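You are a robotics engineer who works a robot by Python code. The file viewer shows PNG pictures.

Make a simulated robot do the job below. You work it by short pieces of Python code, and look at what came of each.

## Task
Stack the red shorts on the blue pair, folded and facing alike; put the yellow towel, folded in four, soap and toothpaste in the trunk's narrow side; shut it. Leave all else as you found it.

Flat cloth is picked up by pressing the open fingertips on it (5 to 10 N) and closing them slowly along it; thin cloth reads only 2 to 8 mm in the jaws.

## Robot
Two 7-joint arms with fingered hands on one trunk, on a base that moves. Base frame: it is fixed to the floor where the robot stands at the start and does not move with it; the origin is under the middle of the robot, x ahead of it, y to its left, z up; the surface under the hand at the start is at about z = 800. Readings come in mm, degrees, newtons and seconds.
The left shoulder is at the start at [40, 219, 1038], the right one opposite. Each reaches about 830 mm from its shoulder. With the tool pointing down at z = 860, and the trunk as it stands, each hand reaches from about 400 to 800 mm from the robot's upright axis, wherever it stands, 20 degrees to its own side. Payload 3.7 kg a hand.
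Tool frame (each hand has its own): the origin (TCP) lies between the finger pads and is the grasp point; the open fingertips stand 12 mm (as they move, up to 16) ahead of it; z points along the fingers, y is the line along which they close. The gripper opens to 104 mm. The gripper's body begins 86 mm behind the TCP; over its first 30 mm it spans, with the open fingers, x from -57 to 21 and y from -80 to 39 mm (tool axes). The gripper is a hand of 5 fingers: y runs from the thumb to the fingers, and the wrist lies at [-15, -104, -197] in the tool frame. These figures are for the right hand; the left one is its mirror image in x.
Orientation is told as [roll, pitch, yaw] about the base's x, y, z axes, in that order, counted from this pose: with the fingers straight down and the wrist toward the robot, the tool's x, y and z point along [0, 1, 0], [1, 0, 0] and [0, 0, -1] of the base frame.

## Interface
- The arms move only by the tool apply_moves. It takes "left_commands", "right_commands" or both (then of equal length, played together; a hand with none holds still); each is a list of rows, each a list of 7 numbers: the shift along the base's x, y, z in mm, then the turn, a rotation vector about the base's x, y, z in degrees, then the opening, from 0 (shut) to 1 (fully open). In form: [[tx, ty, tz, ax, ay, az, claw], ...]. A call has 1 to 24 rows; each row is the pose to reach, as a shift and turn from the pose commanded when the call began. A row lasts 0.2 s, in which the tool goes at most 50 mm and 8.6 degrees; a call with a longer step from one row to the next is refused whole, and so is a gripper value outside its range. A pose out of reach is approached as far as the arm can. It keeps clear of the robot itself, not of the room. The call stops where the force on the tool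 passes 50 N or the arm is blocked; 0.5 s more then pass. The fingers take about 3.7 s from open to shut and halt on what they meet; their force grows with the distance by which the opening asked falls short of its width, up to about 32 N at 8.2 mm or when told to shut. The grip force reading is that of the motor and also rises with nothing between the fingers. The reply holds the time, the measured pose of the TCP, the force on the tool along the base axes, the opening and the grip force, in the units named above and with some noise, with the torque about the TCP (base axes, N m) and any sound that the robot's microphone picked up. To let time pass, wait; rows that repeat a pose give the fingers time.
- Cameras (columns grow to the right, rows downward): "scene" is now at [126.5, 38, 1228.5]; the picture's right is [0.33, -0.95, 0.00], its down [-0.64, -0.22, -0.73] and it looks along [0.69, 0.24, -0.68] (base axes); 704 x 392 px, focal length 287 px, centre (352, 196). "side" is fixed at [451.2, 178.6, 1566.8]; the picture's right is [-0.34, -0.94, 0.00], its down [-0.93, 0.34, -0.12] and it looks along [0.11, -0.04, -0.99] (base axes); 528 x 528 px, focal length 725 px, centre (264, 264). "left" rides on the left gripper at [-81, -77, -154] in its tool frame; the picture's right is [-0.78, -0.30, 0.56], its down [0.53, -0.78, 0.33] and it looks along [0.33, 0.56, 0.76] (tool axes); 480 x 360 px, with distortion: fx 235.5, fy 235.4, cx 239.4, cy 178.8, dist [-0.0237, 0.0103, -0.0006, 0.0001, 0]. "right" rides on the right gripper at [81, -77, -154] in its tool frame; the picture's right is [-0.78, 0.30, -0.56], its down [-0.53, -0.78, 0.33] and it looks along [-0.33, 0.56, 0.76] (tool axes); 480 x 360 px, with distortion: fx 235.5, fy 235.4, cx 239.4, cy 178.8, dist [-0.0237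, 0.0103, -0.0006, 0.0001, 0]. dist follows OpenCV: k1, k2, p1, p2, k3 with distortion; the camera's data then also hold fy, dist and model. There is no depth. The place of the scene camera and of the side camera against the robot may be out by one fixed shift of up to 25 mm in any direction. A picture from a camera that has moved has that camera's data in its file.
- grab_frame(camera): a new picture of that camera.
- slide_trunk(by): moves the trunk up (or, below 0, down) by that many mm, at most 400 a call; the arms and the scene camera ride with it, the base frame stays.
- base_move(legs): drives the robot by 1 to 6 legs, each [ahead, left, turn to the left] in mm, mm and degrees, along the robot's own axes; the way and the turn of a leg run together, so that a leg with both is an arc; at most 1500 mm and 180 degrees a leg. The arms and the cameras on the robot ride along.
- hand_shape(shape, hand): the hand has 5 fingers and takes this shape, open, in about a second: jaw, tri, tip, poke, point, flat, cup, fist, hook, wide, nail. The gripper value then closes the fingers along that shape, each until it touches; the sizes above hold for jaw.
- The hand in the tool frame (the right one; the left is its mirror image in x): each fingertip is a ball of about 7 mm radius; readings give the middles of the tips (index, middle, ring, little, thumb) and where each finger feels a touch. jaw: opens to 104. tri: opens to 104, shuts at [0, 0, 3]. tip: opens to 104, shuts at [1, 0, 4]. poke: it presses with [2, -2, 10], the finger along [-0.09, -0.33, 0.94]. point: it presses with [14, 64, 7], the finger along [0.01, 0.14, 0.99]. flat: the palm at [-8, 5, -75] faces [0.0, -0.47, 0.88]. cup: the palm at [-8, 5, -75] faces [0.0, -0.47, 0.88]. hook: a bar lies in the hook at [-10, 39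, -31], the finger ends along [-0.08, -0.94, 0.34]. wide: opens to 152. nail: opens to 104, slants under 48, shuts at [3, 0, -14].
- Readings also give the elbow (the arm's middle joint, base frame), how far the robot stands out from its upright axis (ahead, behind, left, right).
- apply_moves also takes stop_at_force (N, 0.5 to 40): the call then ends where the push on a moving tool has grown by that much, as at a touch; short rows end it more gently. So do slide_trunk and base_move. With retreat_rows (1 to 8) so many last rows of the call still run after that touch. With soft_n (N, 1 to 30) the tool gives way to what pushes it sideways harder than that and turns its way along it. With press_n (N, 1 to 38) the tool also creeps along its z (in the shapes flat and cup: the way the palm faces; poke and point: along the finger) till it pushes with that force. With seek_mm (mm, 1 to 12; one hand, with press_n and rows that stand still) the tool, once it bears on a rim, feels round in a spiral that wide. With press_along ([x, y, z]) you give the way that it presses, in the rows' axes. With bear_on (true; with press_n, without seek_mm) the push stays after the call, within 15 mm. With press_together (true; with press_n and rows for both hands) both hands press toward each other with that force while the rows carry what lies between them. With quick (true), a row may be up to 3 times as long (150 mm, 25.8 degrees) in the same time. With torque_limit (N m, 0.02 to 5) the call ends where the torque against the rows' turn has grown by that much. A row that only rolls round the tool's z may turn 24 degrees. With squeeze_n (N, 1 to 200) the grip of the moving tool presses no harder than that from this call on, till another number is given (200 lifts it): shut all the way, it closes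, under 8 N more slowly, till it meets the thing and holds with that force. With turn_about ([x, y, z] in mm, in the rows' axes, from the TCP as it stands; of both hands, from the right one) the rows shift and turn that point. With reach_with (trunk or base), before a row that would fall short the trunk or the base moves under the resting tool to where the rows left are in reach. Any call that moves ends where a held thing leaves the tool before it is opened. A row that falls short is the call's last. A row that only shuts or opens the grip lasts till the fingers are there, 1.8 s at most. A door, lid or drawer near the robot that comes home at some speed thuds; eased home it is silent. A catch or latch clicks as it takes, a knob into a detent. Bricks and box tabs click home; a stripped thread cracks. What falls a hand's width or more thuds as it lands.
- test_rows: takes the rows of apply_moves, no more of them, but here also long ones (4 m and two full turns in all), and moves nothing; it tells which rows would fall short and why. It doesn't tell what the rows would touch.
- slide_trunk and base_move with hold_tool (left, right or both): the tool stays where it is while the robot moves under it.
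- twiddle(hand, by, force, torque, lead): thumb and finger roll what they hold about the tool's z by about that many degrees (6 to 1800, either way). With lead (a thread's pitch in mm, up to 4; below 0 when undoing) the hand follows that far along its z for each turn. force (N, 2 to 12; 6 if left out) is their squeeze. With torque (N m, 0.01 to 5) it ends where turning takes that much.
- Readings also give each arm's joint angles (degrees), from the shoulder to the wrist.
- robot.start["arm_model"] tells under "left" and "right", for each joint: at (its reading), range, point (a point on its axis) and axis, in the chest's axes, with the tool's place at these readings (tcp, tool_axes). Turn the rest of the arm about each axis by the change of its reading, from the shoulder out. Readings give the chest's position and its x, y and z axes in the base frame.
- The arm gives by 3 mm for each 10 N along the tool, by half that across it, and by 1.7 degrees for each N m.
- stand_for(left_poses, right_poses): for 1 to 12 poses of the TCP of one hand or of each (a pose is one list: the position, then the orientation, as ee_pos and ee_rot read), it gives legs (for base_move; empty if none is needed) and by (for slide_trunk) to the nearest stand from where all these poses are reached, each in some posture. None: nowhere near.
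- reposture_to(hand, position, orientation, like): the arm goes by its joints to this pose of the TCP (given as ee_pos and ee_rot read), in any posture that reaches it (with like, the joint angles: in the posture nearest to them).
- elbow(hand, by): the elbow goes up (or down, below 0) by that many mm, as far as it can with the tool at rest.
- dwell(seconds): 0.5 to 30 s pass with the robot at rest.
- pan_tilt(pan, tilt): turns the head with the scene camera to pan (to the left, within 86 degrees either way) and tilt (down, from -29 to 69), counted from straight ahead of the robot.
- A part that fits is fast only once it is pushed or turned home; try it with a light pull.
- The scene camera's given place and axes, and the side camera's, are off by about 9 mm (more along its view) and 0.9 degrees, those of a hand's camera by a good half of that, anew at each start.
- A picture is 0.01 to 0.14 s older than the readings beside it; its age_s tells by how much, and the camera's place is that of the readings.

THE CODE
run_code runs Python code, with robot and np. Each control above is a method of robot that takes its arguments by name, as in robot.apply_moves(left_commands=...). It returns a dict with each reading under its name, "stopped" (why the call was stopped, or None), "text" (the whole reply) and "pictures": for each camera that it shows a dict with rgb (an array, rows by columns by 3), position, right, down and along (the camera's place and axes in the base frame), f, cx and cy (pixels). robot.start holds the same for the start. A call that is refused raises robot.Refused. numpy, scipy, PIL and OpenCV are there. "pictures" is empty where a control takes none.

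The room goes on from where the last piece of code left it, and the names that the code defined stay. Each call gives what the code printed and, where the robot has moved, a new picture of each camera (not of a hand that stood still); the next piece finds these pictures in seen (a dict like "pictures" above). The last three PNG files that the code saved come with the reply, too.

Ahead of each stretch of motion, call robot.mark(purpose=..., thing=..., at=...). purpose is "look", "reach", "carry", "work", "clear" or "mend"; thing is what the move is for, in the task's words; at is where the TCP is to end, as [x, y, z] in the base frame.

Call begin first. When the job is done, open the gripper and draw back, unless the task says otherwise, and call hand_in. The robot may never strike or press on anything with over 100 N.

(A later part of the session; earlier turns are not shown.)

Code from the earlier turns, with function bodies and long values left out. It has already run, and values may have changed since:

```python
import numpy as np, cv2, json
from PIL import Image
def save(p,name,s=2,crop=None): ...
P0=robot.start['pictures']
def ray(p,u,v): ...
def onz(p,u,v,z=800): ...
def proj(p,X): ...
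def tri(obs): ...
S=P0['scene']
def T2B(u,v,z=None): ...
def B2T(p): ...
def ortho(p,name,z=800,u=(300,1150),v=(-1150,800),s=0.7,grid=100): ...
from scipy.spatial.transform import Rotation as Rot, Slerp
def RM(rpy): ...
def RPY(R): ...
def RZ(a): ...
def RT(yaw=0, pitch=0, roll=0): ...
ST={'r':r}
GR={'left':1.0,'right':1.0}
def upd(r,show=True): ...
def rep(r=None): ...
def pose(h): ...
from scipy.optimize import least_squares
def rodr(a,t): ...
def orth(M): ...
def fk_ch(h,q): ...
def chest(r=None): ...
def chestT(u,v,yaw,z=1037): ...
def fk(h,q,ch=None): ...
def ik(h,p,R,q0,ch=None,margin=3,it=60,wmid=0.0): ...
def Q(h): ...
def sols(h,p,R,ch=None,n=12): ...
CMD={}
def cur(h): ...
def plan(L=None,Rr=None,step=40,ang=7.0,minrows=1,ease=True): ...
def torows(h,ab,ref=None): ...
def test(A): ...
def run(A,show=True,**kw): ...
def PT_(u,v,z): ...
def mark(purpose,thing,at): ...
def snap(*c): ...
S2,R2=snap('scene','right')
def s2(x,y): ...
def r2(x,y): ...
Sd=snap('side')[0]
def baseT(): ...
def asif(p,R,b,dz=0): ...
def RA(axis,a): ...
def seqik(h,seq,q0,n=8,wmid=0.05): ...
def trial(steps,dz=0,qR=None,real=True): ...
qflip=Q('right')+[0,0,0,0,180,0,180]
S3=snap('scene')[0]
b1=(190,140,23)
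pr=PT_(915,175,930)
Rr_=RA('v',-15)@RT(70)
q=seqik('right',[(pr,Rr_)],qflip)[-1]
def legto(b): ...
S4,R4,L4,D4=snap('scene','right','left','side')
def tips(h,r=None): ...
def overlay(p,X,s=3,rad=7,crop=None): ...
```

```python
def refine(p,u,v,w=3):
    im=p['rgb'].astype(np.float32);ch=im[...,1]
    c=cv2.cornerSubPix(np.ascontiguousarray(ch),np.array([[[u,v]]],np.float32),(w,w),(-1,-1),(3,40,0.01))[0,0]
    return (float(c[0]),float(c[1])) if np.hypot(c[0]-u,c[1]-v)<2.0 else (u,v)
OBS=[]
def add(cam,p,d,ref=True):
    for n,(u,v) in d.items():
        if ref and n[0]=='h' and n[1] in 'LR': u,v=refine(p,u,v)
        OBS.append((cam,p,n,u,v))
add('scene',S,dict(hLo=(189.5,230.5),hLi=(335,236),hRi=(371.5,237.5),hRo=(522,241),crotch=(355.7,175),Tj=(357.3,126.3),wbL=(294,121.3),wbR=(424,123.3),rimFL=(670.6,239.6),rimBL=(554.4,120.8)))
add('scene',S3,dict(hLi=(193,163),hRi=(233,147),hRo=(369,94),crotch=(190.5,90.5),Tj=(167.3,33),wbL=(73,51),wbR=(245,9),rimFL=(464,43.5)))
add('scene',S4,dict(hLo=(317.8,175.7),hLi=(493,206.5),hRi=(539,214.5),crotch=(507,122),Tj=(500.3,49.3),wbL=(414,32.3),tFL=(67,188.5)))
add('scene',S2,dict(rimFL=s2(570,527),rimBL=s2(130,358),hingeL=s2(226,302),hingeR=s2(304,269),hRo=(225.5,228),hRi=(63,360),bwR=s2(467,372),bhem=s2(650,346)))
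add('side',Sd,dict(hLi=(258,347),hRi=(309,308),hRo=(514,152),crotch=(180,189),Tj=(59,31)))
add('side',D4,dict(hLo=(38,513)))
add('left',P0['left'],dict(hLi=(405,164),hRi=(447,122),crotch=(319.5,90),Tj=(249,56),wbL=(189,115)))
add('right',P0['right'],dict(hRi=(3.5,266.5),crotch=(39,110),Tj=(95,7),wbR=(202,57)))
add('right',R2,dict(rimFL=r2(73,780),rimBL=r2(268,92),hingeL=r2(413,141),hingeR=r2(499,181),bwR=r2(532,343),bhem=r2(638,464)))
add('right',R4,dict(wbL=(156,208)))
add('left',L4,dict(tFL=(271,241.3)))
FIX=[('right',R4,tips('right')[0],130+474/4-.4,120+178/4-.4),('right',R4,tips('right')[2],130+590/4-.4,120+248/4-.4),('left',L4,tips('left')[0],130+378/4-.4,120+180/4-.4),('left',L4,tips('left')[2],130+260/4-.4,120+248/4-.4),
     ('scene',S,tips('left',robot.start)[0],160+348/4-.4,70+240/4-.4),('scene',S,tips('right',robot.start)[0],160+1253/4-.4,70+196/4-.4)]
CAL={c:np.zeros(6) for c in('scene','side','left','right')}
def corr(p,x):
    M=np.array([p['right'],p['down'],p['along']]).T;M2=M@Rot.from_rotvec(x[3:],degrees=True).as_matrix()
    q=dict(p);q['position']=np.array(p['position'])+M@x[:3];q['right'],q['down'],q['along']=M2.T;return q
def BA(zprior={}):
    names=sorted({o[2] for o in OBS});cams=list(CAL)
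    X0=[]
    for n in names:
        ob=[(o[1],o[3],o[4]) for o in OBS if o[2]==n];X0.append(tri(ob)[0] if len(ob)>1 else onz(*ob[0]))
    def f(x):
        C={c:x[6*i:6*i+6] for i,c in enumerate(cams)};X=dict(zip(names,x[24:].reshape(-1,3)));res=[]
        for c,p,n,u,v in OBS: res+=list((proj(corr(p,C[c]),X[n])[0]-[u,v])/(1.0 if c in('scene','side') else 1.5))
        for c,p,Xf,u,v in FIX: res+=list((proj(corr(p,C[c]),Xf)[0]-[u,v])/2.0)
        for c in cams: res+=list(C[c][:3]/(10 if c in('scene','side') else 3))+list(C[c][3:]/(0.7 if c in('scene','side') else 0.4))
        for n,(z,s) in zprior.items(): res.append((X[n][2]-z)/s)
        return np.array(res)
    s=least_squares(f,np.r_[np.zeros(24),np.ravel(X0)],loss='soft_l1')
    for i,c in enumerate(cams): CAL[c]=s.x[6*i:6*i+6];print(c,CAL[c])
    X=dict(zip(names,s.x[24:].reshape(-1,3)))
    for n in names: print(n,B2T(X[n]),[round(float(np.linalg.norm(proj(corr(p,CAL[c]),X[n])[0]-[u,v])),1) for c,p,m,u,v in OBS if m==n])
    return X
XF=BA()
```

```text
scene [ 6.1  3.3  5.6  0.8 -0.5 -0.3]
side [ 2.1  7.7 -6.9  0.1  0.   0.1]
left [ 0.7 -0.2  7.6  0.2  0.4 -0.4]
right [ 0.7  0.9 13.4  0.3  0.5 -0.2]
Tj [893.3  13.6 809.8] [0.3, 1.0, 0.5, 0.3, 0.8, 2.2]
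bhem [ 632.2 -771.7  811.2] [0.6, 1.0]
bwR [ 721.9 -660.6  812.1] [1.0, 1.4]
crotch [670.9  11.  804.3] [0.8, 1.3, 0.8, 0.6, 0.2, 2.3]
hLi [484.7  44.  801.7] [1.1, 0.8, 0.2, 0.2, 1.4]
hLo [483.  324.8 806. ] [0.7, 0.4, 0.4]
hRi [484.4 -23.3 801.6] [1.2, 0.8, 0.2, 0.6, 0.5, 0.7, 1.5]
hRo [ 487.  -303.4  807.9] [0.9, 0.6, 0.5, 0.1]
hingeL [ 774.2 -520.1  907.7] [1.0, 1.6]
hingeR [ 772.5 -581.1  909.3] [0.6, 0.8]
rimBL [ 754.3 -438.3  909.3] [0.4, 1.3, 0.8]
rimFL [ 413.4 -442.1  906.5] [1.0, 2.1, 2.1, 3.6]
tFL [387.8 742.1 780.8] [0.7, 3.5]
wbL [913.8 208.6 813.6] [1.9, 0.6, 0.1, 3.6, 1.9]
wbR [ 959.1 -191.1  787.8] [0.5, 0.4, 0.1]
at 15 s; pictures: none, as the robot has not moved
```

```python
def C(p,cam): return corr(p,CAL[cam])
def snapc(*c): return [C(robot.grab_frame(camera=x)['pictures'][x],x) for x in c]
rep()
for z in(800,810,820):
    print(z,[B2T(onz(C(R4,'right'),u,v,z)) for u,v in[(156,208),(188,218)]],[B2T(onz(R4,u,v,z)) for u,v in[(156,208),(188,218)]])
b1=baseT()
for b2 in[(190,-200,23),(190,-150,20)]:
    steps=[(b1,(PT_(503,308,900),RT(-60)),(PT_(925,192,880),RA('v',-15)@RT(80))),
       (b1,(PT_(503,308,812),RT(-60)),(PT_(925,192,812),RA('v',-15)@RT(80))),
       (b1,(PT_(503,200,990),RT(-60)),(PT_(925,150,920),RA('v',-15)@RT(80))),
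       (b2,(PT_(503,-282,830),RA('u',20)@RT(-60)),(PT_(925,-170,830),RA('u',30)@RA('v',-15)@RT(80)))]
    trial(steps)
```

```text
t 15.3 stopped None base [67.3, 222.0, 40.1] chestz 1037.1
  left T [362.  665.5 997.5] rpyT [ 0.2  0.1 23.3] F_T [ 0.2 -0.2  0.2] w 103.5 gf 0.1 q [  57.   66.  -13.  122.   75. -110.   37.] elb [ 79. 723. 981.]
  right T [914.9 174.9 930.1] rpyT [-13.9  -5.   70.7] F_T [-0.1 -0.1 -0.2] w 103.8 gf 0.0 q [ 91.  29. -60.  29.  88. -68. -57.] elb [ 567.   -8. 1051.]
800 [array([920.8, 215.1, 800. ]), array([967.4, 213.2, 800. ])] [array([912.5, 210.9, 800. ]), array([960. , 208.5, 800. ])]
810 [array([915.3, 211.9, 810. ]), array([960., 210., 810.])] [array([907.1, 207.7, 810. ]), array([952.7, 205.4, 810. ])]
820 [array([909.8, 208.6, 820. ]), array([952.6, 206.8, 820. ])] [array([901.8, 204.5, 820. ]), array([945.5, 202.3, 820. ])]
   left [ 83.  25. -71. 108.  90. -70.  -1.] 0 0 elbow z 1010.0
   left [ 74.  27. -77. 109.  81. -63.  -4.] 0 0 elbow z 964.0
   left [100.   8. -72.  99.  96. -71.  11.] 0 0 elbow z 1096.0
   left [ 99. -16. -93. 100.  78. -72.  33.] 0 0 elbow z 1082.0
   right [ 91.  17. -50.   5.  84. -70. -80.] 18 1 elbow z 1057.0
   right [ 85.  17. -48.   5.  85. -65. -84.] 19 1 elbow z 1022.0
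   right [ 95.  21. -47.   5.  80. -76. -82.] 16 1 elbow z 1079.0
   right [ 56.  30. -21.  51.  94. -61. -71.] 0 0 elbow z 897.0
right hand would fall short: row 1, 2, 3 (row 1: the arm is stretched; short by 26.0 mm and 5.0 degrees; another posture of the arm reaches the last pose; with reach_with the robot looks for a place from which the rows are in reach)
   left [ 83.  25. -71. 108.  90. -70.  -1.] 0 0 elbow z 1010.0
   left [ 74.  27. -77. 109.  81. -63.  -4.] 0 0 elbow z 964.0
   left [100.   8. -72.  99.  96. -71.  11.] 0 0 elbow z 1096.0
   left [ 83. -20. -83.  93.  66. -88.  34.] 23 6 elbow z 1005.0
   right [ 91.  17. -50.   5.  84. -70. -80.] 18 1 elbow z 1057.0
   right [ 85.  17. -48.   5.  85. -65. -84.] 19 1 elbow z 1022.0
   right [ 95.  21. -47.   5.  80. -76. -82.] 16 1 elbow z 1079.0
   right [ 78.  22. -24.   5. 100. -73. -98.] 22 3 elbow z 991.0
right hand would fall short: row 1, 2, 3 (row 1: the arm is stretched; short by 26.0 mm and 5.0 degrees; another posture of the arm reaches the last pose; with reach_with the robot looks for a place from which the rows are in reach)
at 15 s; pictures: scene, side
```

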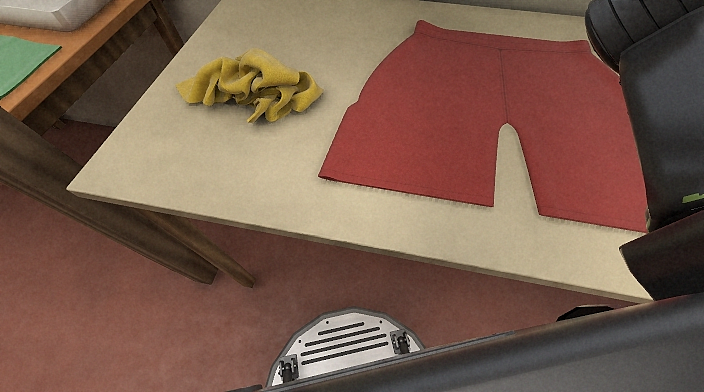

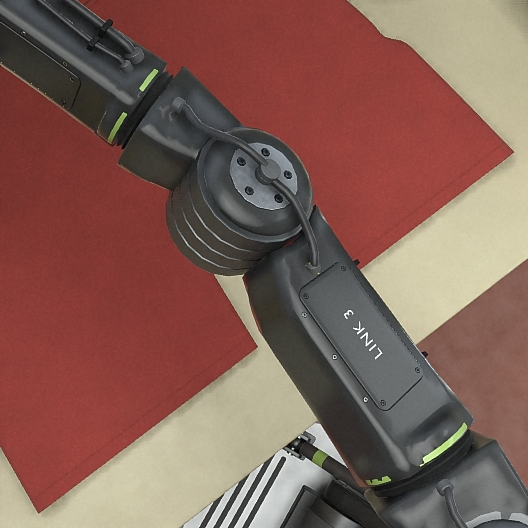

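```python
gL=(PT_(506,308,850),RT(-70),0.48);gR=(PT_(925,190,850),RT(80,0,-8),0.48)
mark('reach','red shorts',gR[0])
r=upd(robot.base_move(legs=[legto((197,145,23.2))],hold_tool='right'));CMD.clear();print(baseT())
pl,Rl=pose('left');pr,Rr_=pose('right')
A=plan([(PT_(495,370,935),RT(-55),0.55),gL],[(pr*0.4+gR[0]*0.6+[0,0,15],RT(77,0,-10),0.55),gR])
if test(A): r=run(A)
L5,R5,S5=snapc('left','right','scene')
def down(X,z): X=X.copy();X[:,2]=z;return X
Image.fromarray(np.hstack([overlay(L5,down(tips('left'),803),2,rad=3),overlay(R5,down(tips('right'),808),2,rad=3)])).save('a.png')
print([B2T(x) for x in tips('left')],[B2T(x) for x in tips('right')])
```

```text
t 18.0 stopped None base [146.1, 199.0, 39.9] chestz 1036.5
  left T [430.4 618.  997.2] rpyT [ 0.2  0.1 23.2] F_T [ 0.2 -0.1  0.1] w 103.5 gf 0.1 q [  57.   66.  -13.  122.   75. -110.   37.] elb [147. 677. 981.]
  right T [914.8 174.9 929.6] rpyT [-14.   -5.1  70.6] F_T [-0.1 -0.3  0.4] w 103.8 gf 0.0 q [ 86.  39. -64.  63.  84. -65. -31.] elb [ 627. -109. 1026.]
(np.float64(197.64020115686867), np.float64(147.9343127427592), np.float64(23.0))
15 rows: every row is in reach
t 22.2 stopped None base [146.1, 198.9, 39.9] chestz 1037.2
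  left T [505.6 307.6 851.2] rpyT [ -0.1   0.  -69.9] F_T [-0.8 -0.5  0. ] w 49.5 gf 0.0 q [ 56.  29. -47. 120.  84. -89. -15.] elb [314. 589. 889.]
  right T [925.4 190.7 851.2] rpyT [-7.9 -0.2 79.9] F_T [-0.2 -0.9 -0.4] w 49.8 gf 0.0 q [ 83.  27. -62.  38.  90. -70. -54.] elb [ 634.  -43. 1010.]
[array([510.9, 275.6, 846.1]), array([527. , 281.4, 847.6]), array([541.5, 286.4, 850.5]), array([556.4, 290.4, 863.9]), array([494.5, 338.3, 848.1])] [array([925.6, 223.5, 846.7]), array([941.5, 220.7, 848.5]), array([957.7, 218.9, 855.6]), array([972. , 216.9, 869.1]), array([920.1, 158.1, 848.4])]
at 22 s; pictures: scene, right, left, side, a.png
```

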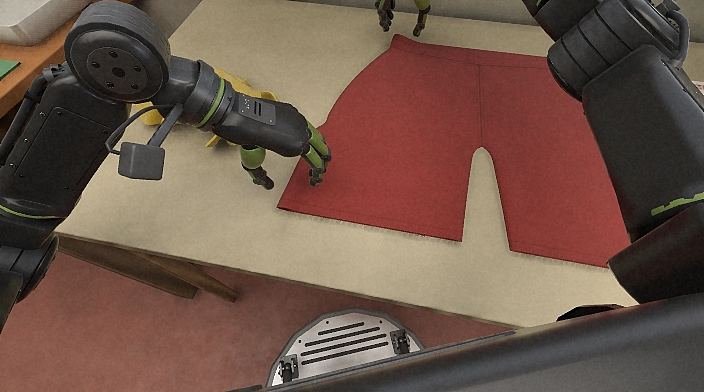

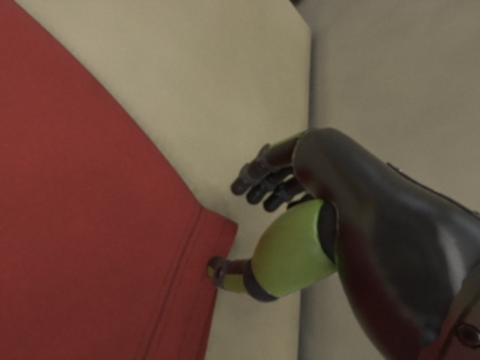

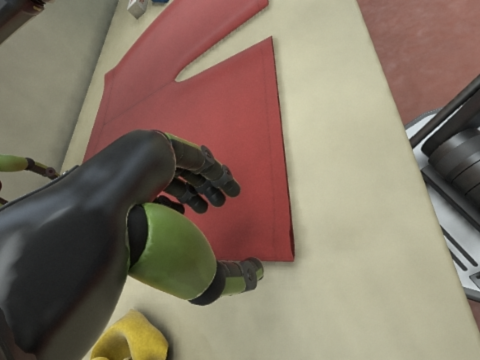

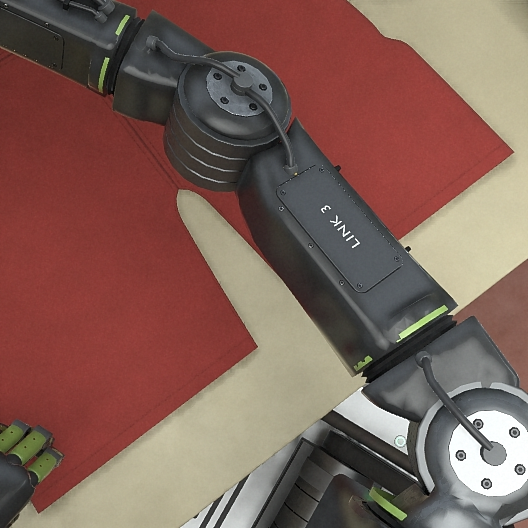

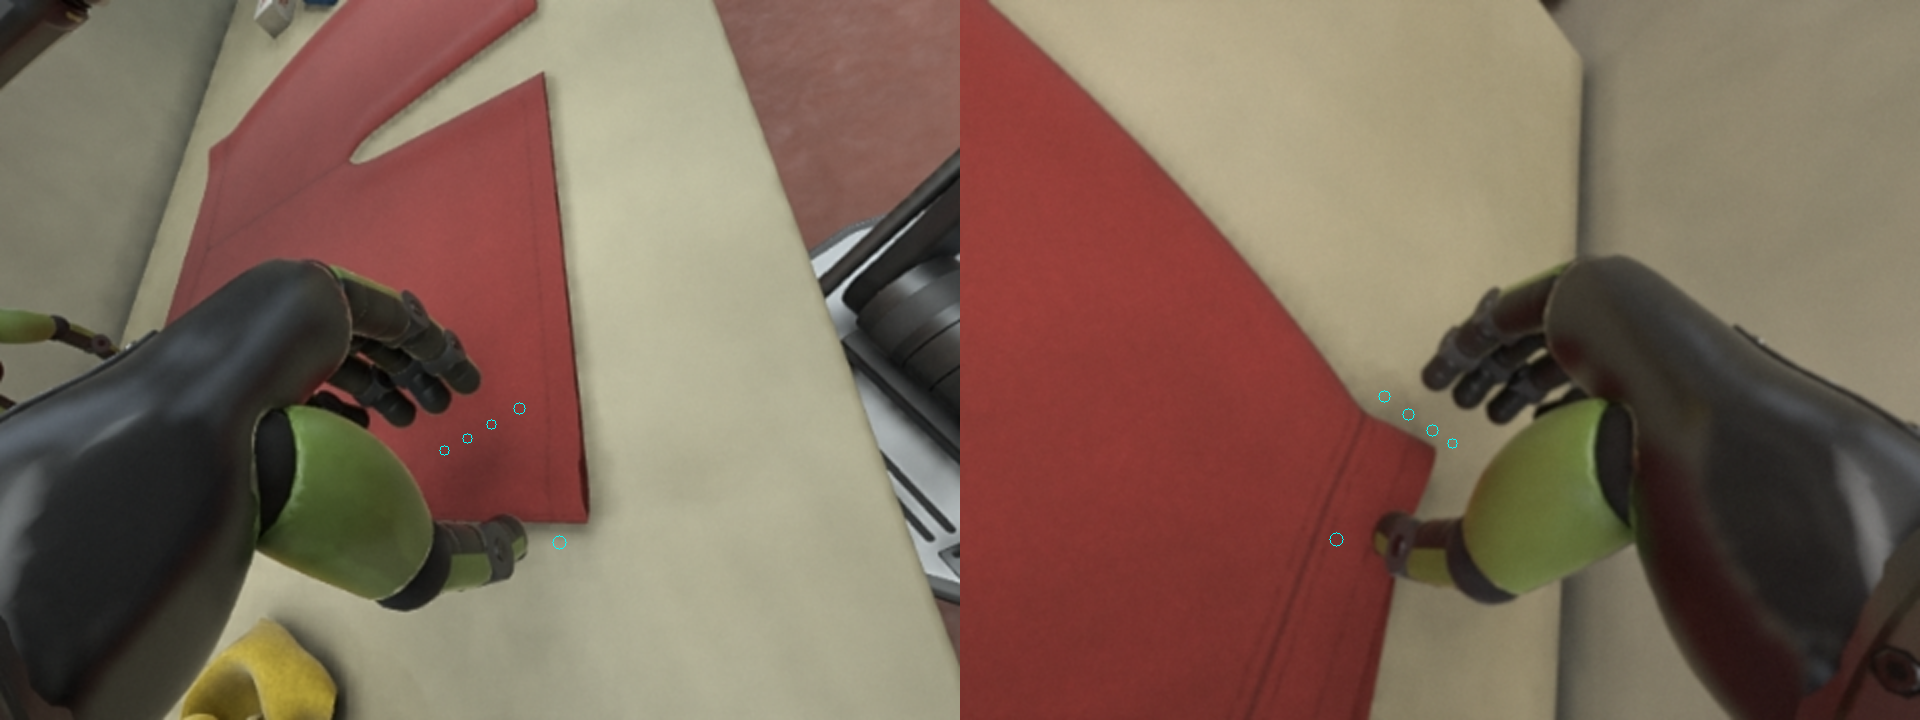

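```python
mark('reach','red shorts',PT_(510,308,812))
r=upd(robot.elbow(hand='left',by=90),False)
A=plan([(PT_(510,308,821),RT(-70),0.48)],[(PT_(927,190,821),RT(80,0,-8),0.48)],step=15)
r=run(A,show=False)
def hold(hs,gs,**kw):
    """rows that stand still, with openings gs"""
    r=robot.apply_moves(**{h+'_commands':[[0,0,0,0,0,0,float(g)] for g in gs] for h in hs},**kw);ST['r']=r
    for h in hs:
        GR[h]=float(gs[-1])
        if 'press_n' in kw: CMD.pop(h,None)
    return r
r=hold(['left','right'],[0.48]*5,press_n=6);rep()
print([B2T(x) for x in tips('left')],[B2T(x) for x in tips('right')])
print(r['text'])
```

```text
t 25.9 stopped None base [146.1, 198.9, 39.9] chestz 1037.4
  left T [509.6 307.3 812.9] rpyT [  0.1  -0.4 -69.7] F_T [-0.8  0.1  5.4] w 49.8 gf 0.2 q [ 70.  39. -73. 119.  90. -65. -18.] elb [298. 630. 958.]
  right T [927.6 190.6 815.1] rpyT [-7.9  0.  79.8] F_T [-0.5 -1.2  4.6] w 50.4 gf 0.0 q [ 79.  25. -61.  35.  90. -67. -57.] elb [632. -36. 993.]
[array([514.3, 276.6, 808.9]), array([531.6, 281.9, 810. ]), array([545.6, 286.2, 812.5]), array([560.4, 290.4, 826. ]), array([498.4, 338. , 809.6])] [array([927.8, 223.4, 810.5]), array([943.7, 220.5, 812.3]), array([959.9, 218.7, 819.4]), array([974.2, 216.7, 832.8]), array([921.4, 156.8, 812.5])]
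t: 25.9
left_ee_pos: [398.2, 442.2, 812.9]
left_ee_rot: [0.1, -0.4, -52.8]
left_force: [-0.8, -0.1, 5.4]
left_mean force: [-0.53, -0.5, 1.81]
left_moment: [-0.03, -0.21, 0.11]
left_grip_width: 49.8
left_gripper_force: 0.2
left_shape: jaw
left_fingertips: [[-6.2, 30.5, 4.2], [11.8, 31.5, 3.1], [26.5, 32.3, 0.7], [41.8, 33.6, -12.8], [0.2, -32.6, 3.1]]
left_joint angles: [70.4, 39.4, -72.7, 119.2, 89.6, -65.2, -17.8]
left_elbow: [102.0, 689.8, 958.2]
right_ee_pos: [832.1, 452.0, 815.1]
right_ee_rot: [-7.9, 0.0, 96.7]
right_force: [-0.1, -1.3, 4.6]
right_mean force: [-0.12, -0.72, 2.45]
right_moment: [-0.14, 0.04, 0.01]
right_grip_width: 50.4
right_gripper_force: 0.0
right_shape: jaw
right_fingertips: [[6.1, 32.3, 3.8], [-10.1, 32.3, 4.2], [-27.2, 33.4, -0.6], [-43.3, 34.0, -11.9], [0.4, -34.3, 2.6]]
right_joint angles: [79.3, 25.4, -60.8, 35.3, 89.7, -67.3, -57.3]
right_elbow: [615.0, 149.0, 992.9]
left joints allow a turn about the tool's z of: [170.0, -160.0]
right joints allow a turn about the tool's z of: [140.0, 0.0]
trunk travel left (down, up): [-274.0, 197.0]
robot x, y, heading: [146.1, 198.9, 39.9]
stands out: [760.0, 410.0, 480.0, 410.0]
chest position: [144.9, 197.4, 1037.4]
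chest axes: [[0.767, 0.6416, -0.0012], [-0.6416, 0.767, 0.0], [0.0009, 0.0008, 1.0]]
head pan, tilt: [-11.9, 59.9]
at 26 s; pictures: scene, right, left, side
```

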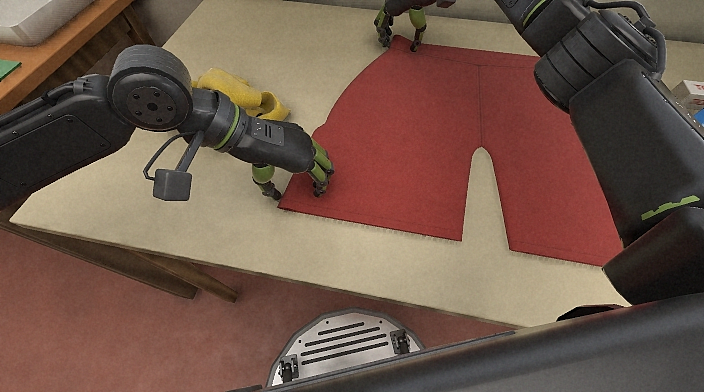

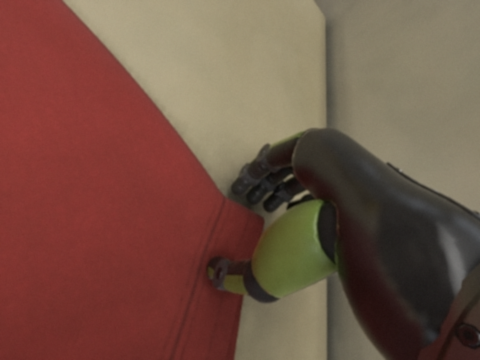

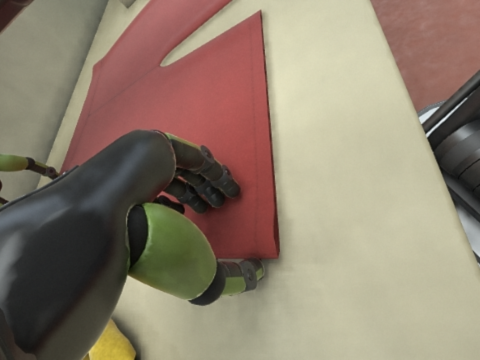

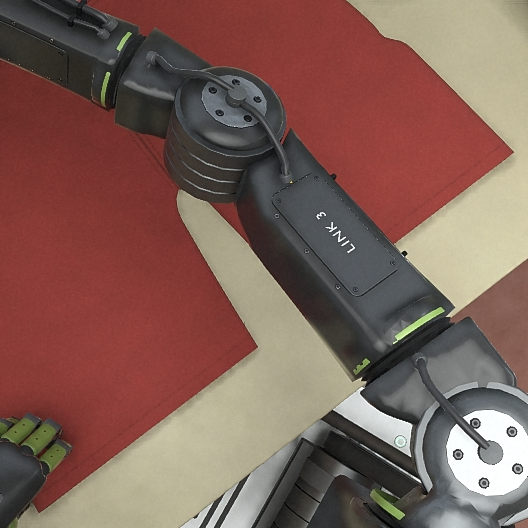

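```python
mark('work','red shorts',pose('left')[0])
r=hold(['left','right'],list(np.linspace(0.48,0,13))+[0,0],press_n=6);rep()
L6,R6,S6=snapc('left','right','scene')
def hands(L,R,name='a.png',s=4):
    f=lambda p:cv2.resize(np.ascontiguousarray(p['rgb'][110:330,130:350]),None,fx=s,fy=s,interpolation=cv2.INTER_CUBIC)
    Image.fromarray(np.hstack([f(L),f(R)])).save(name)
hands(L6,R6);save(S6,'b.png',4,(220,0,500,240))
print([l for l in r['text'].split('\n') if 'touch' in l or 'feel' in l or 'tips' in l])
```

```text
t 32.2 stopped None base [146.1, 198.9, 39.9] chestz 1037.4
  left T [510.9 307.4 813.6] rpyT [  0.2  -0.4 -69.7] F_T [ 2.3 -1.3  6.2] w 6.9 gf 31.7 q [ 70.  39. -73. 119.  90. -65. -18.] elb [298. 631. 957.]
  right T [927.5 190.9 814.8] rpyT [-7.8 -0.5 80. ] F_T [-2.8 -1.1  7.2] w 3.9 gf 31.6 q [ 79.  25. -60.  35.  90. -67. -58.] elb [631. -37. 992.]
  >> right_touch: [[11.3, 10.4, 12.4], -, -, -, -]
['left_fingertips: [[-7.8, 12.7, 3.9], [11.5, 10.6, 2.8], [27.3, 5.9, 1.3], [42.2, 7.8, -11.5], [-1.4, 0.6, -1.1]]', 'right_fingertips: [[7.0, 12.1, 4.5], [-12.0, 9.4, 3.4], [-27.5, 4.9, 0.4], [-43.0, 6.7, -11.5], [-1.7, 2.5, -2.3]]', 'right_touch: [[11.3, 10.4, 12.4], -, -, -, -]']
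at 32 s; pictures: scene, right, left, side, a.png, b.png
```

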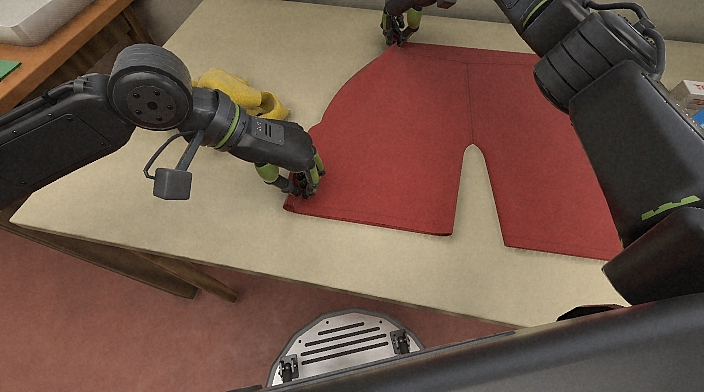

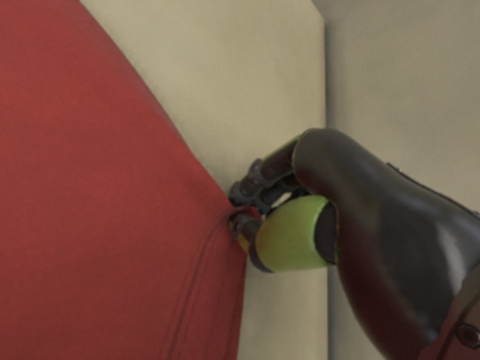

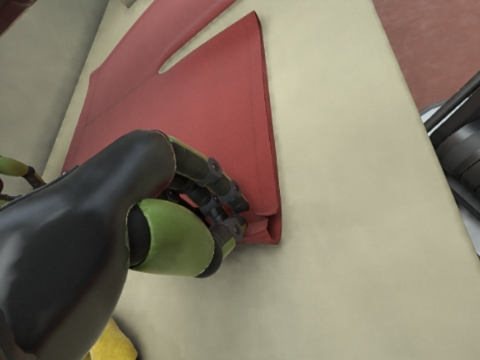

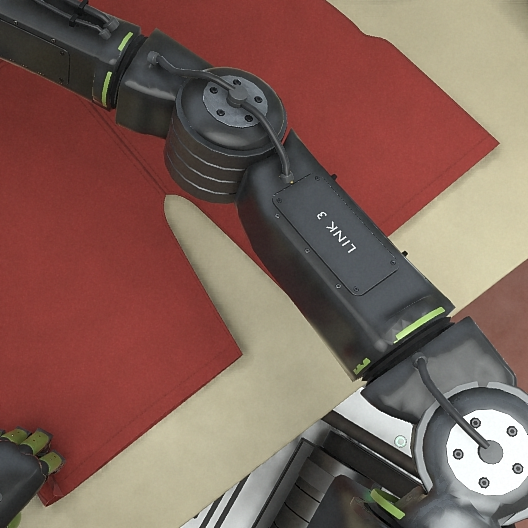

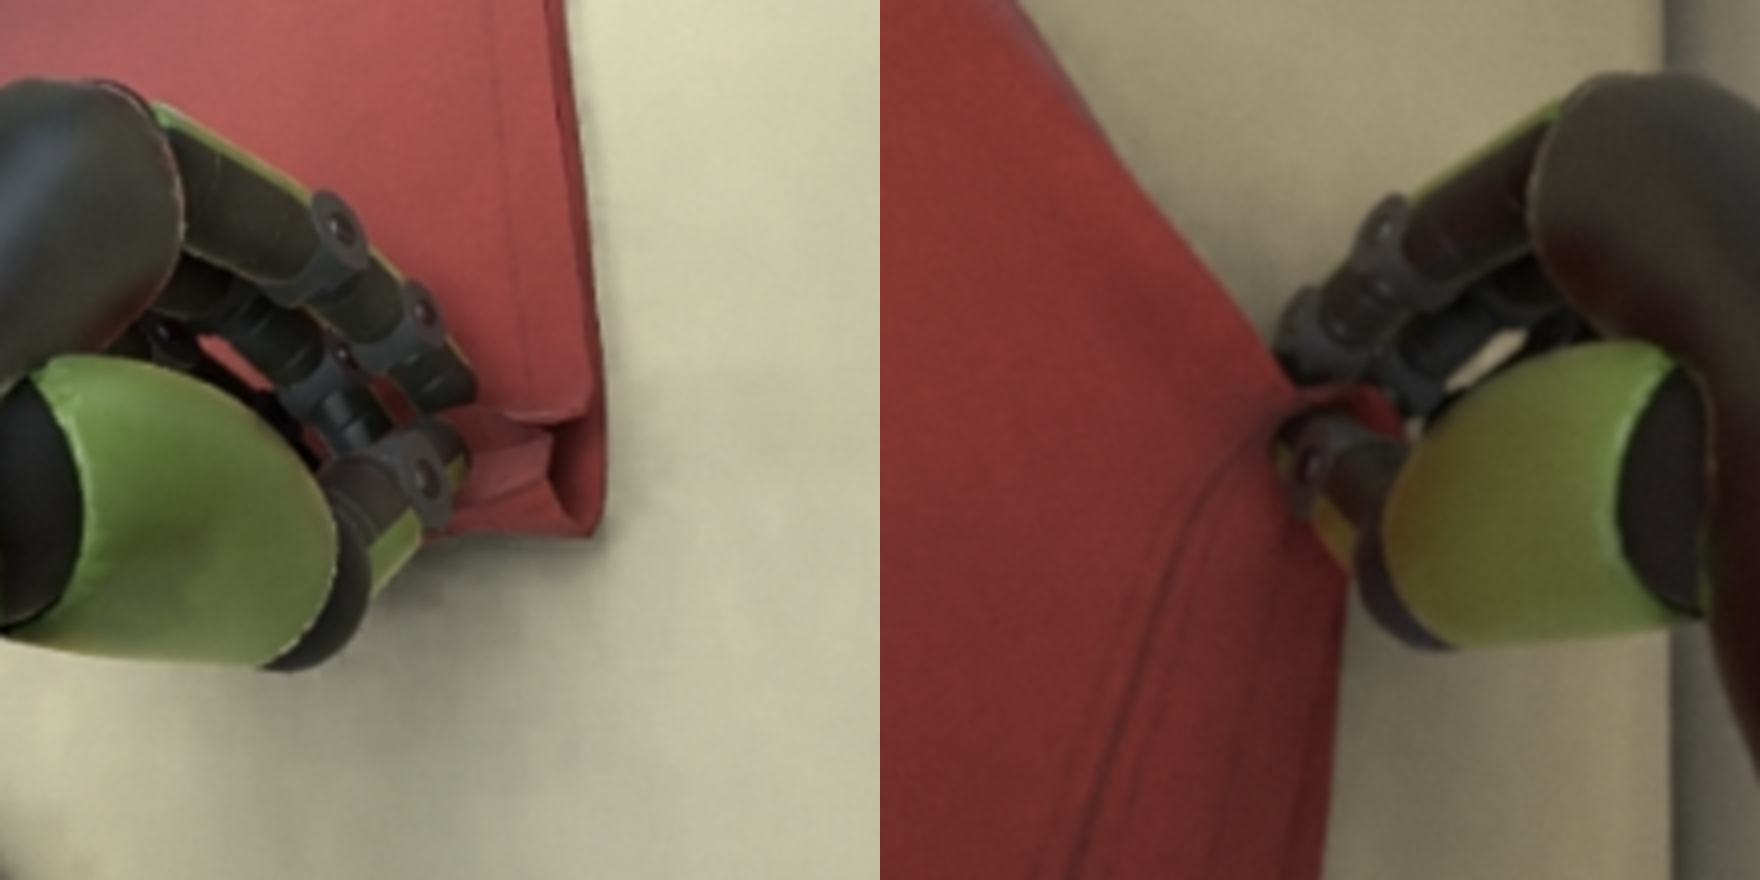

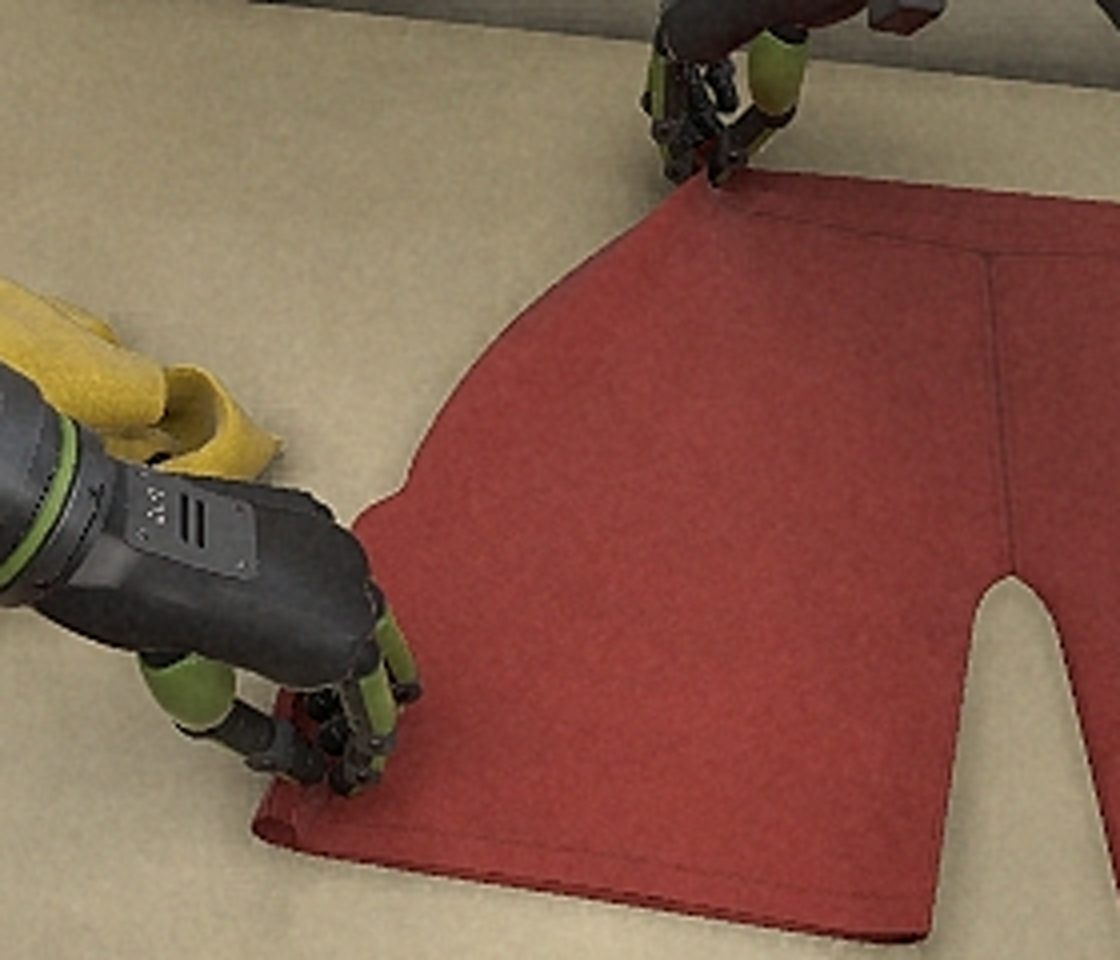

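```python
D6=snapc('side')[0]
print('crotch',B2T(onz(D6,167,194,804)),'hRo',B2T(onz(D6,499,143,807)),'hLi',B2T(onz(D6,242,355,803)),'Tj',B2T(onz(S6,220+988/4,256/4,809)),B2T(onz(S6,472,144,804)))
b1=baseT()
RL=pose('left')[1];RR=pose('right')[1]
for sl in(-270,-310):
    b2=(b1[0],b1[1]+sl,b1[2]);print(sl)
    steps=[(b1,(PT_(510,230,975),RL),(PT_(927,160,895),RT(75,0,-8))),
       (b2,(PT_(510,-150,930),RA('u',10)@RL),(PT_(927,-125,865),RA('u',15)@RT(70,0,-8))),
       (b2,(PT_(510,-252,826),RA('u',20)@RL),(PT_(927,-136,828),RA('u',27)@RT(72,0,-8)))]
    trial(steps)
```

```text
crotch [674.6  25.  804. ] hRo [ 504.2 -297.   807. ] hLi [487.4  62.7 803. ] Tj [894.   37.4 809. ] [672.7  26.9 804. ]
-270
   left [ 94.  25. -68. 114. 104. -73.  -0.] 0 0 elbow z 1066.0
   left [102.   2. -81. 107.  94. -69.  14.] 0 0 elbow z 1109.0
   left [ 80. -20. -82.  90.  68. -87.  21.] 32 9 elbow z 990.0
   right [ 84.  30. -57.  43.  85. -74. -47.] 0 0 elbow z 1020.0
   right [ 71.  38. -46.  53.  90. -65. -45.] 0 0 elbow z 966.0
   right [ 59.  36. -28.  50.  95. -65. -59.] 0 0 elbow z 917.0
every row is in reach
-310
   left [ 94.  25. -68. 114. 104. -73.  -0.] 0 0 elbow z 1066.0
   left [101.   9. -80. 111.  96. -70.  11.] 0 0 elbow z 1100.0
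   left [ 96. -16. -92.  96.  82. -70.  20.] 0 0 elbow z 1066.0
   right [ 84.  30. -57.  43.  85. -74. -47.] 0 0 elbow z 1020.0
   right [ 73.  33. -47.  51.  88. -63. -43.] 0 0 elbow z 968.0
   right [ 60.  32. -30.  49.  93. -62. -57.] 0 0 elbow z 918.0
every row is in reach
at 32 s; pictures: scene, side
```

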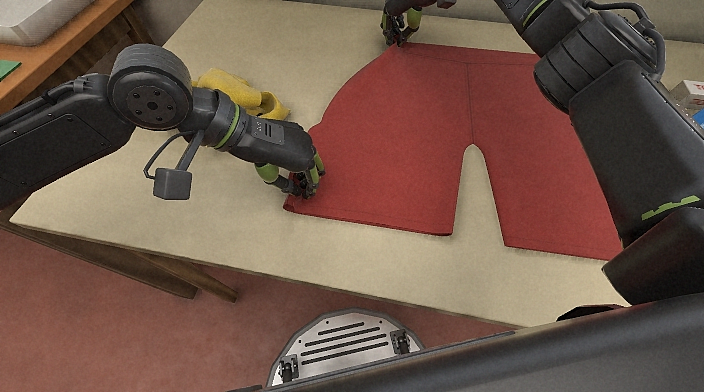

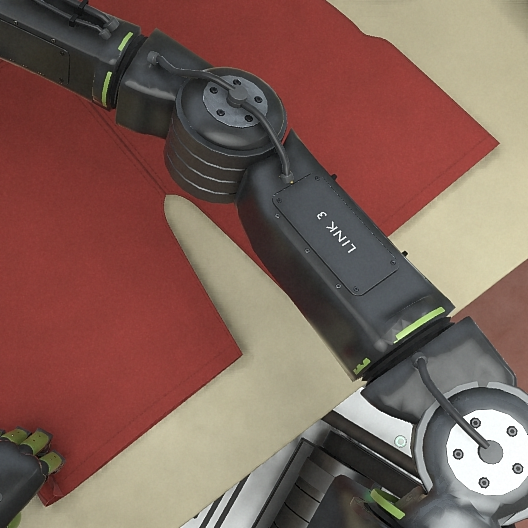

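```python
mark('work','red shorts',PT_(515,225,978))
A=plan([(PT_(511,298,850),RL),(PT_(515,225,978),RL)],[(PT_(927,186,835),RR),(PT_(930,158,897),RT(75,0,-8))],step=22)
r=run(A)
L7,R7,S7=snapc('left','right','scene');save(S7,'a.png',2)
```

```text
t 34.6 stopped None base [146.1, 198.9, 39.9] chestz 1036.8
  left T [514.1 224.4 974.7] rpyT [ -0.   -0.1 -69.8] F_T [-0.4 -0.4 -0.5] w 2.4 gf 32.1 q [ 92.  22. -64. 113. 101. -76.   1.] elb [ 383.  574. 1054.]
  right T [931.6 156.7 892.5] rpyT [-8.2  0.4 75. ] F_T [-1.2 -0.4 -0.6] w 2.1 gf 14.3 q [ 86.  31. -61.  42.  88. -74. -48.] elb [ 634.  -66. 1026.]
at 36 s; pictures: scene, right, left, side, a.png
```

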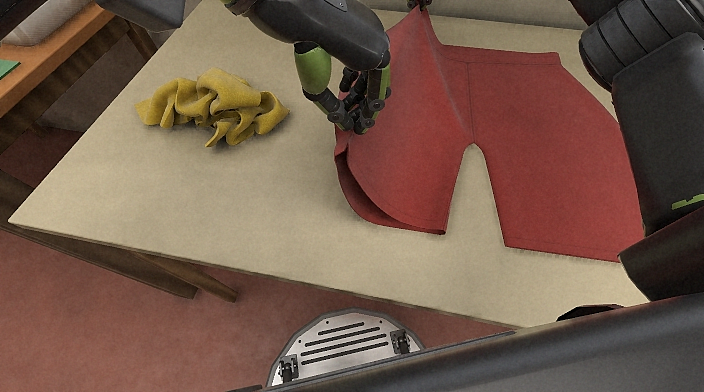

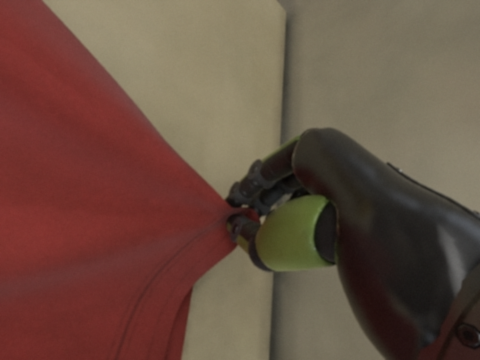

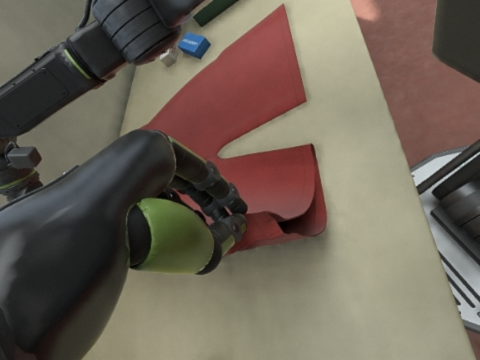

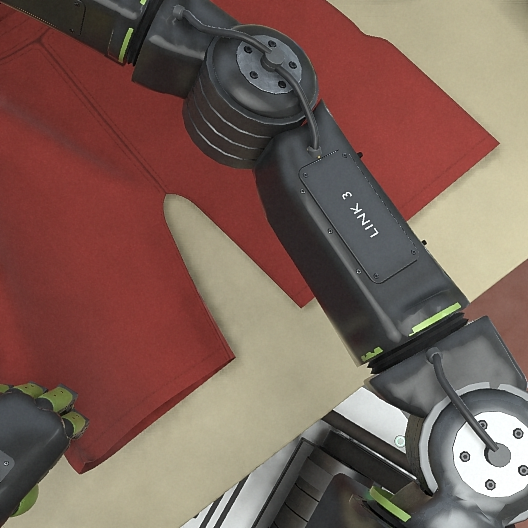

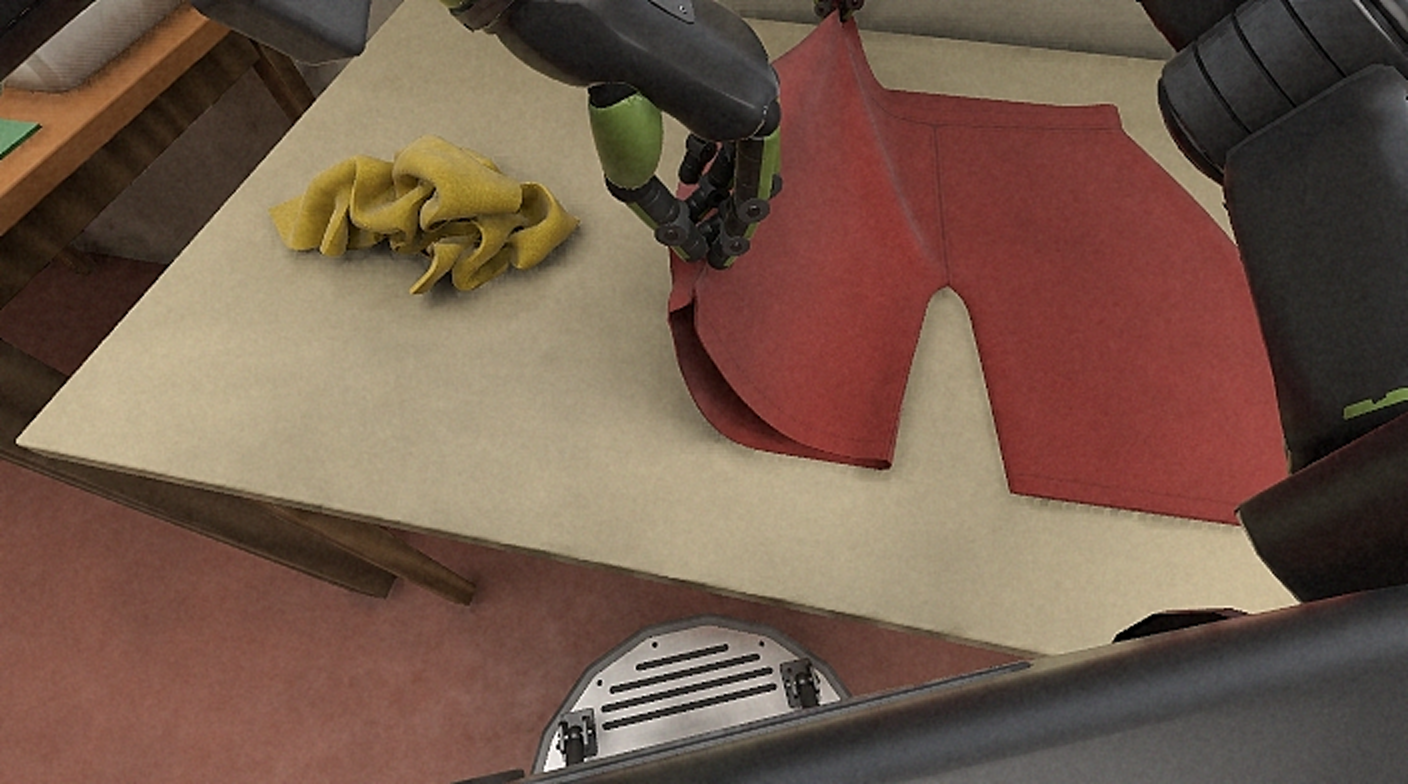

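```python
def cur(h): return pose(h)
b1=baseT()
for sl in(-255,-300):
    b2=(b1[0],b1[1]+sl,b1[2]);print(sl)
    steps=[(b2,(PT_(525,-160,930),RA('u',8)@RL),(PT_(940,-105,865),RA('u',15)@RT(72,0,-8))),
       (b2,(PT_(533,-275,826),RA('u',15)@RT(-70)),(PT_(942,-120,828),RA('u',27)@RT(75,0,-10)))]
    trial(steps)
```

```text
-255
   left [101.  -1. -81. 102.  94. -68.  13.] 0 0 elbow z 1103.0
   left [ 99. -20. -96.  82.  87. -63.  25.] 65 15 elbow z 1078.0
   right [ 74.  35. -46.  45.  92. -66. -52.] 0 0 elbow z 974.0
   right [ 62.  34. -27.  43.  94. -66. -67.] 0 0 elbow z 925.0
left hand would fall short: row 2 (row 2: joint 2 at its end (1 is at the shoulder); short by 21.0 mm and 1.0 degrees; no clear posture reaches the last pose from here; it does with the base -71.0 mm ahead and -71.0 to the left; it does with the tool turned by [-2.0, -14.0, -4.0] degrees about the base axes; with reach_with the robot looks for a place from which the rows are in reach)
-300
   left [ 99.   6. -79. 107.  95. -69.  10.] 0 0 elbow z 1093.0
   left [ 93. -19. -91.  89.  81. -68.  16.] 0 0 elbow z 1051.0
   right [ 76.  29. -47.  42.  89. -64. -50.] 0 0 elbow z 979.0
   right [ 64.  29. -29.  42.  92. -63. -64.] 0 0 elbow z 927.0
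every row is in reach
at 41 s; pictures: scene, side
```

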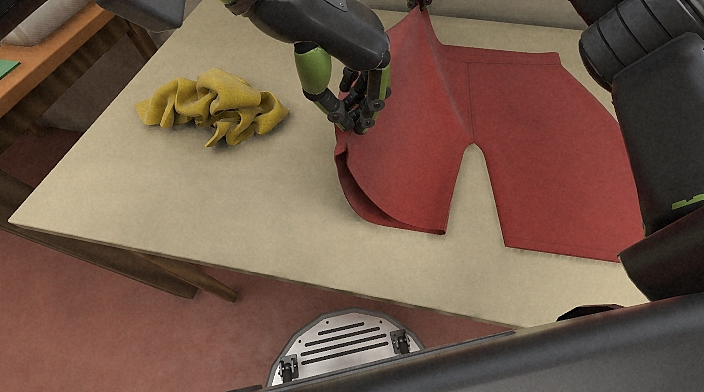

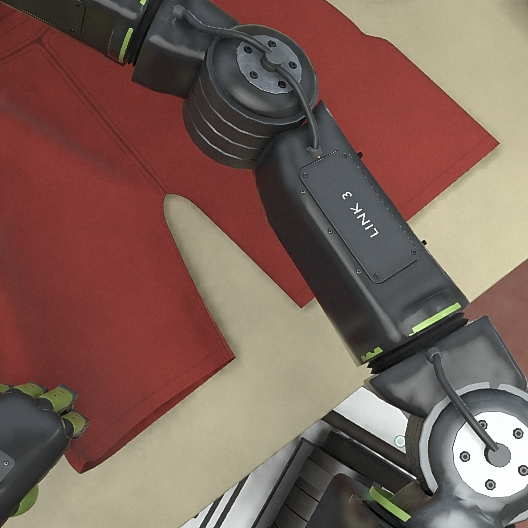

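```python
mark('work','red shorts',PT_(522,-80,975))
r=upd(robot.base_move(legs=[legto((b1[0],b1[1]-85,b1[2]))],hold_tool='right'))
r=upd(robot.base_move(legs=[legto((b1[0]+7,b1[1]-305,b1[2]))]));print(baseT())
S8,D8=snapc('scene','side');save(S8,'a.png',2)
```

```text
t 44.1 stopped None base [167.9, 114.7, 39.8] chestz 1036.5
  left T [514.2 140.1 974.5] rpyT [ -0.   -0.2 -69.8] F_T [-0.6 -0.2 -0.4] w 0.3 gf 32.3 q [ 92.  22. -64. 113. 101. -76.   1.] elb [ 384.  490. 1054.]
  right T [932.  156.6 892.9] rpyT [-8.1  0.5 75. ] F_T [-0.9 -0.2 -0.3] w 2.1 gf 14.7 q [ 90.  15. -61.  24.  85. -70. -50.] elb [ 629.  -66. 1045.]
t 46.6 stopped None base [243.2, -90.6, 40.0] chestz 1036.6
  left T [524.5 -78.3 974.4] rpyT [  0.1  -0.1 -69.7] F_T [-0.8 -0.4 -0.6] w 0.3 gf 32.0 q [ 92.  22. -64. 113. 101. -76.   1.] elb [ 393.  272. 1054.]
  right T [942.5 -61.2 892.5] rpyT [-8.1  0.4 75.1] F_T [-1.1  0.  -0.4] w 2.1 gf 14.5 q [ 90.  15. -61.  24.  85. -70. -50.] elb [ 640. -283. 1045.]
(np.float64(206.35944490280846), np.float64(-157.38608419871423), np.float64(23.1))
at 47 s; pictures: scene, right, left, side, a.png
```

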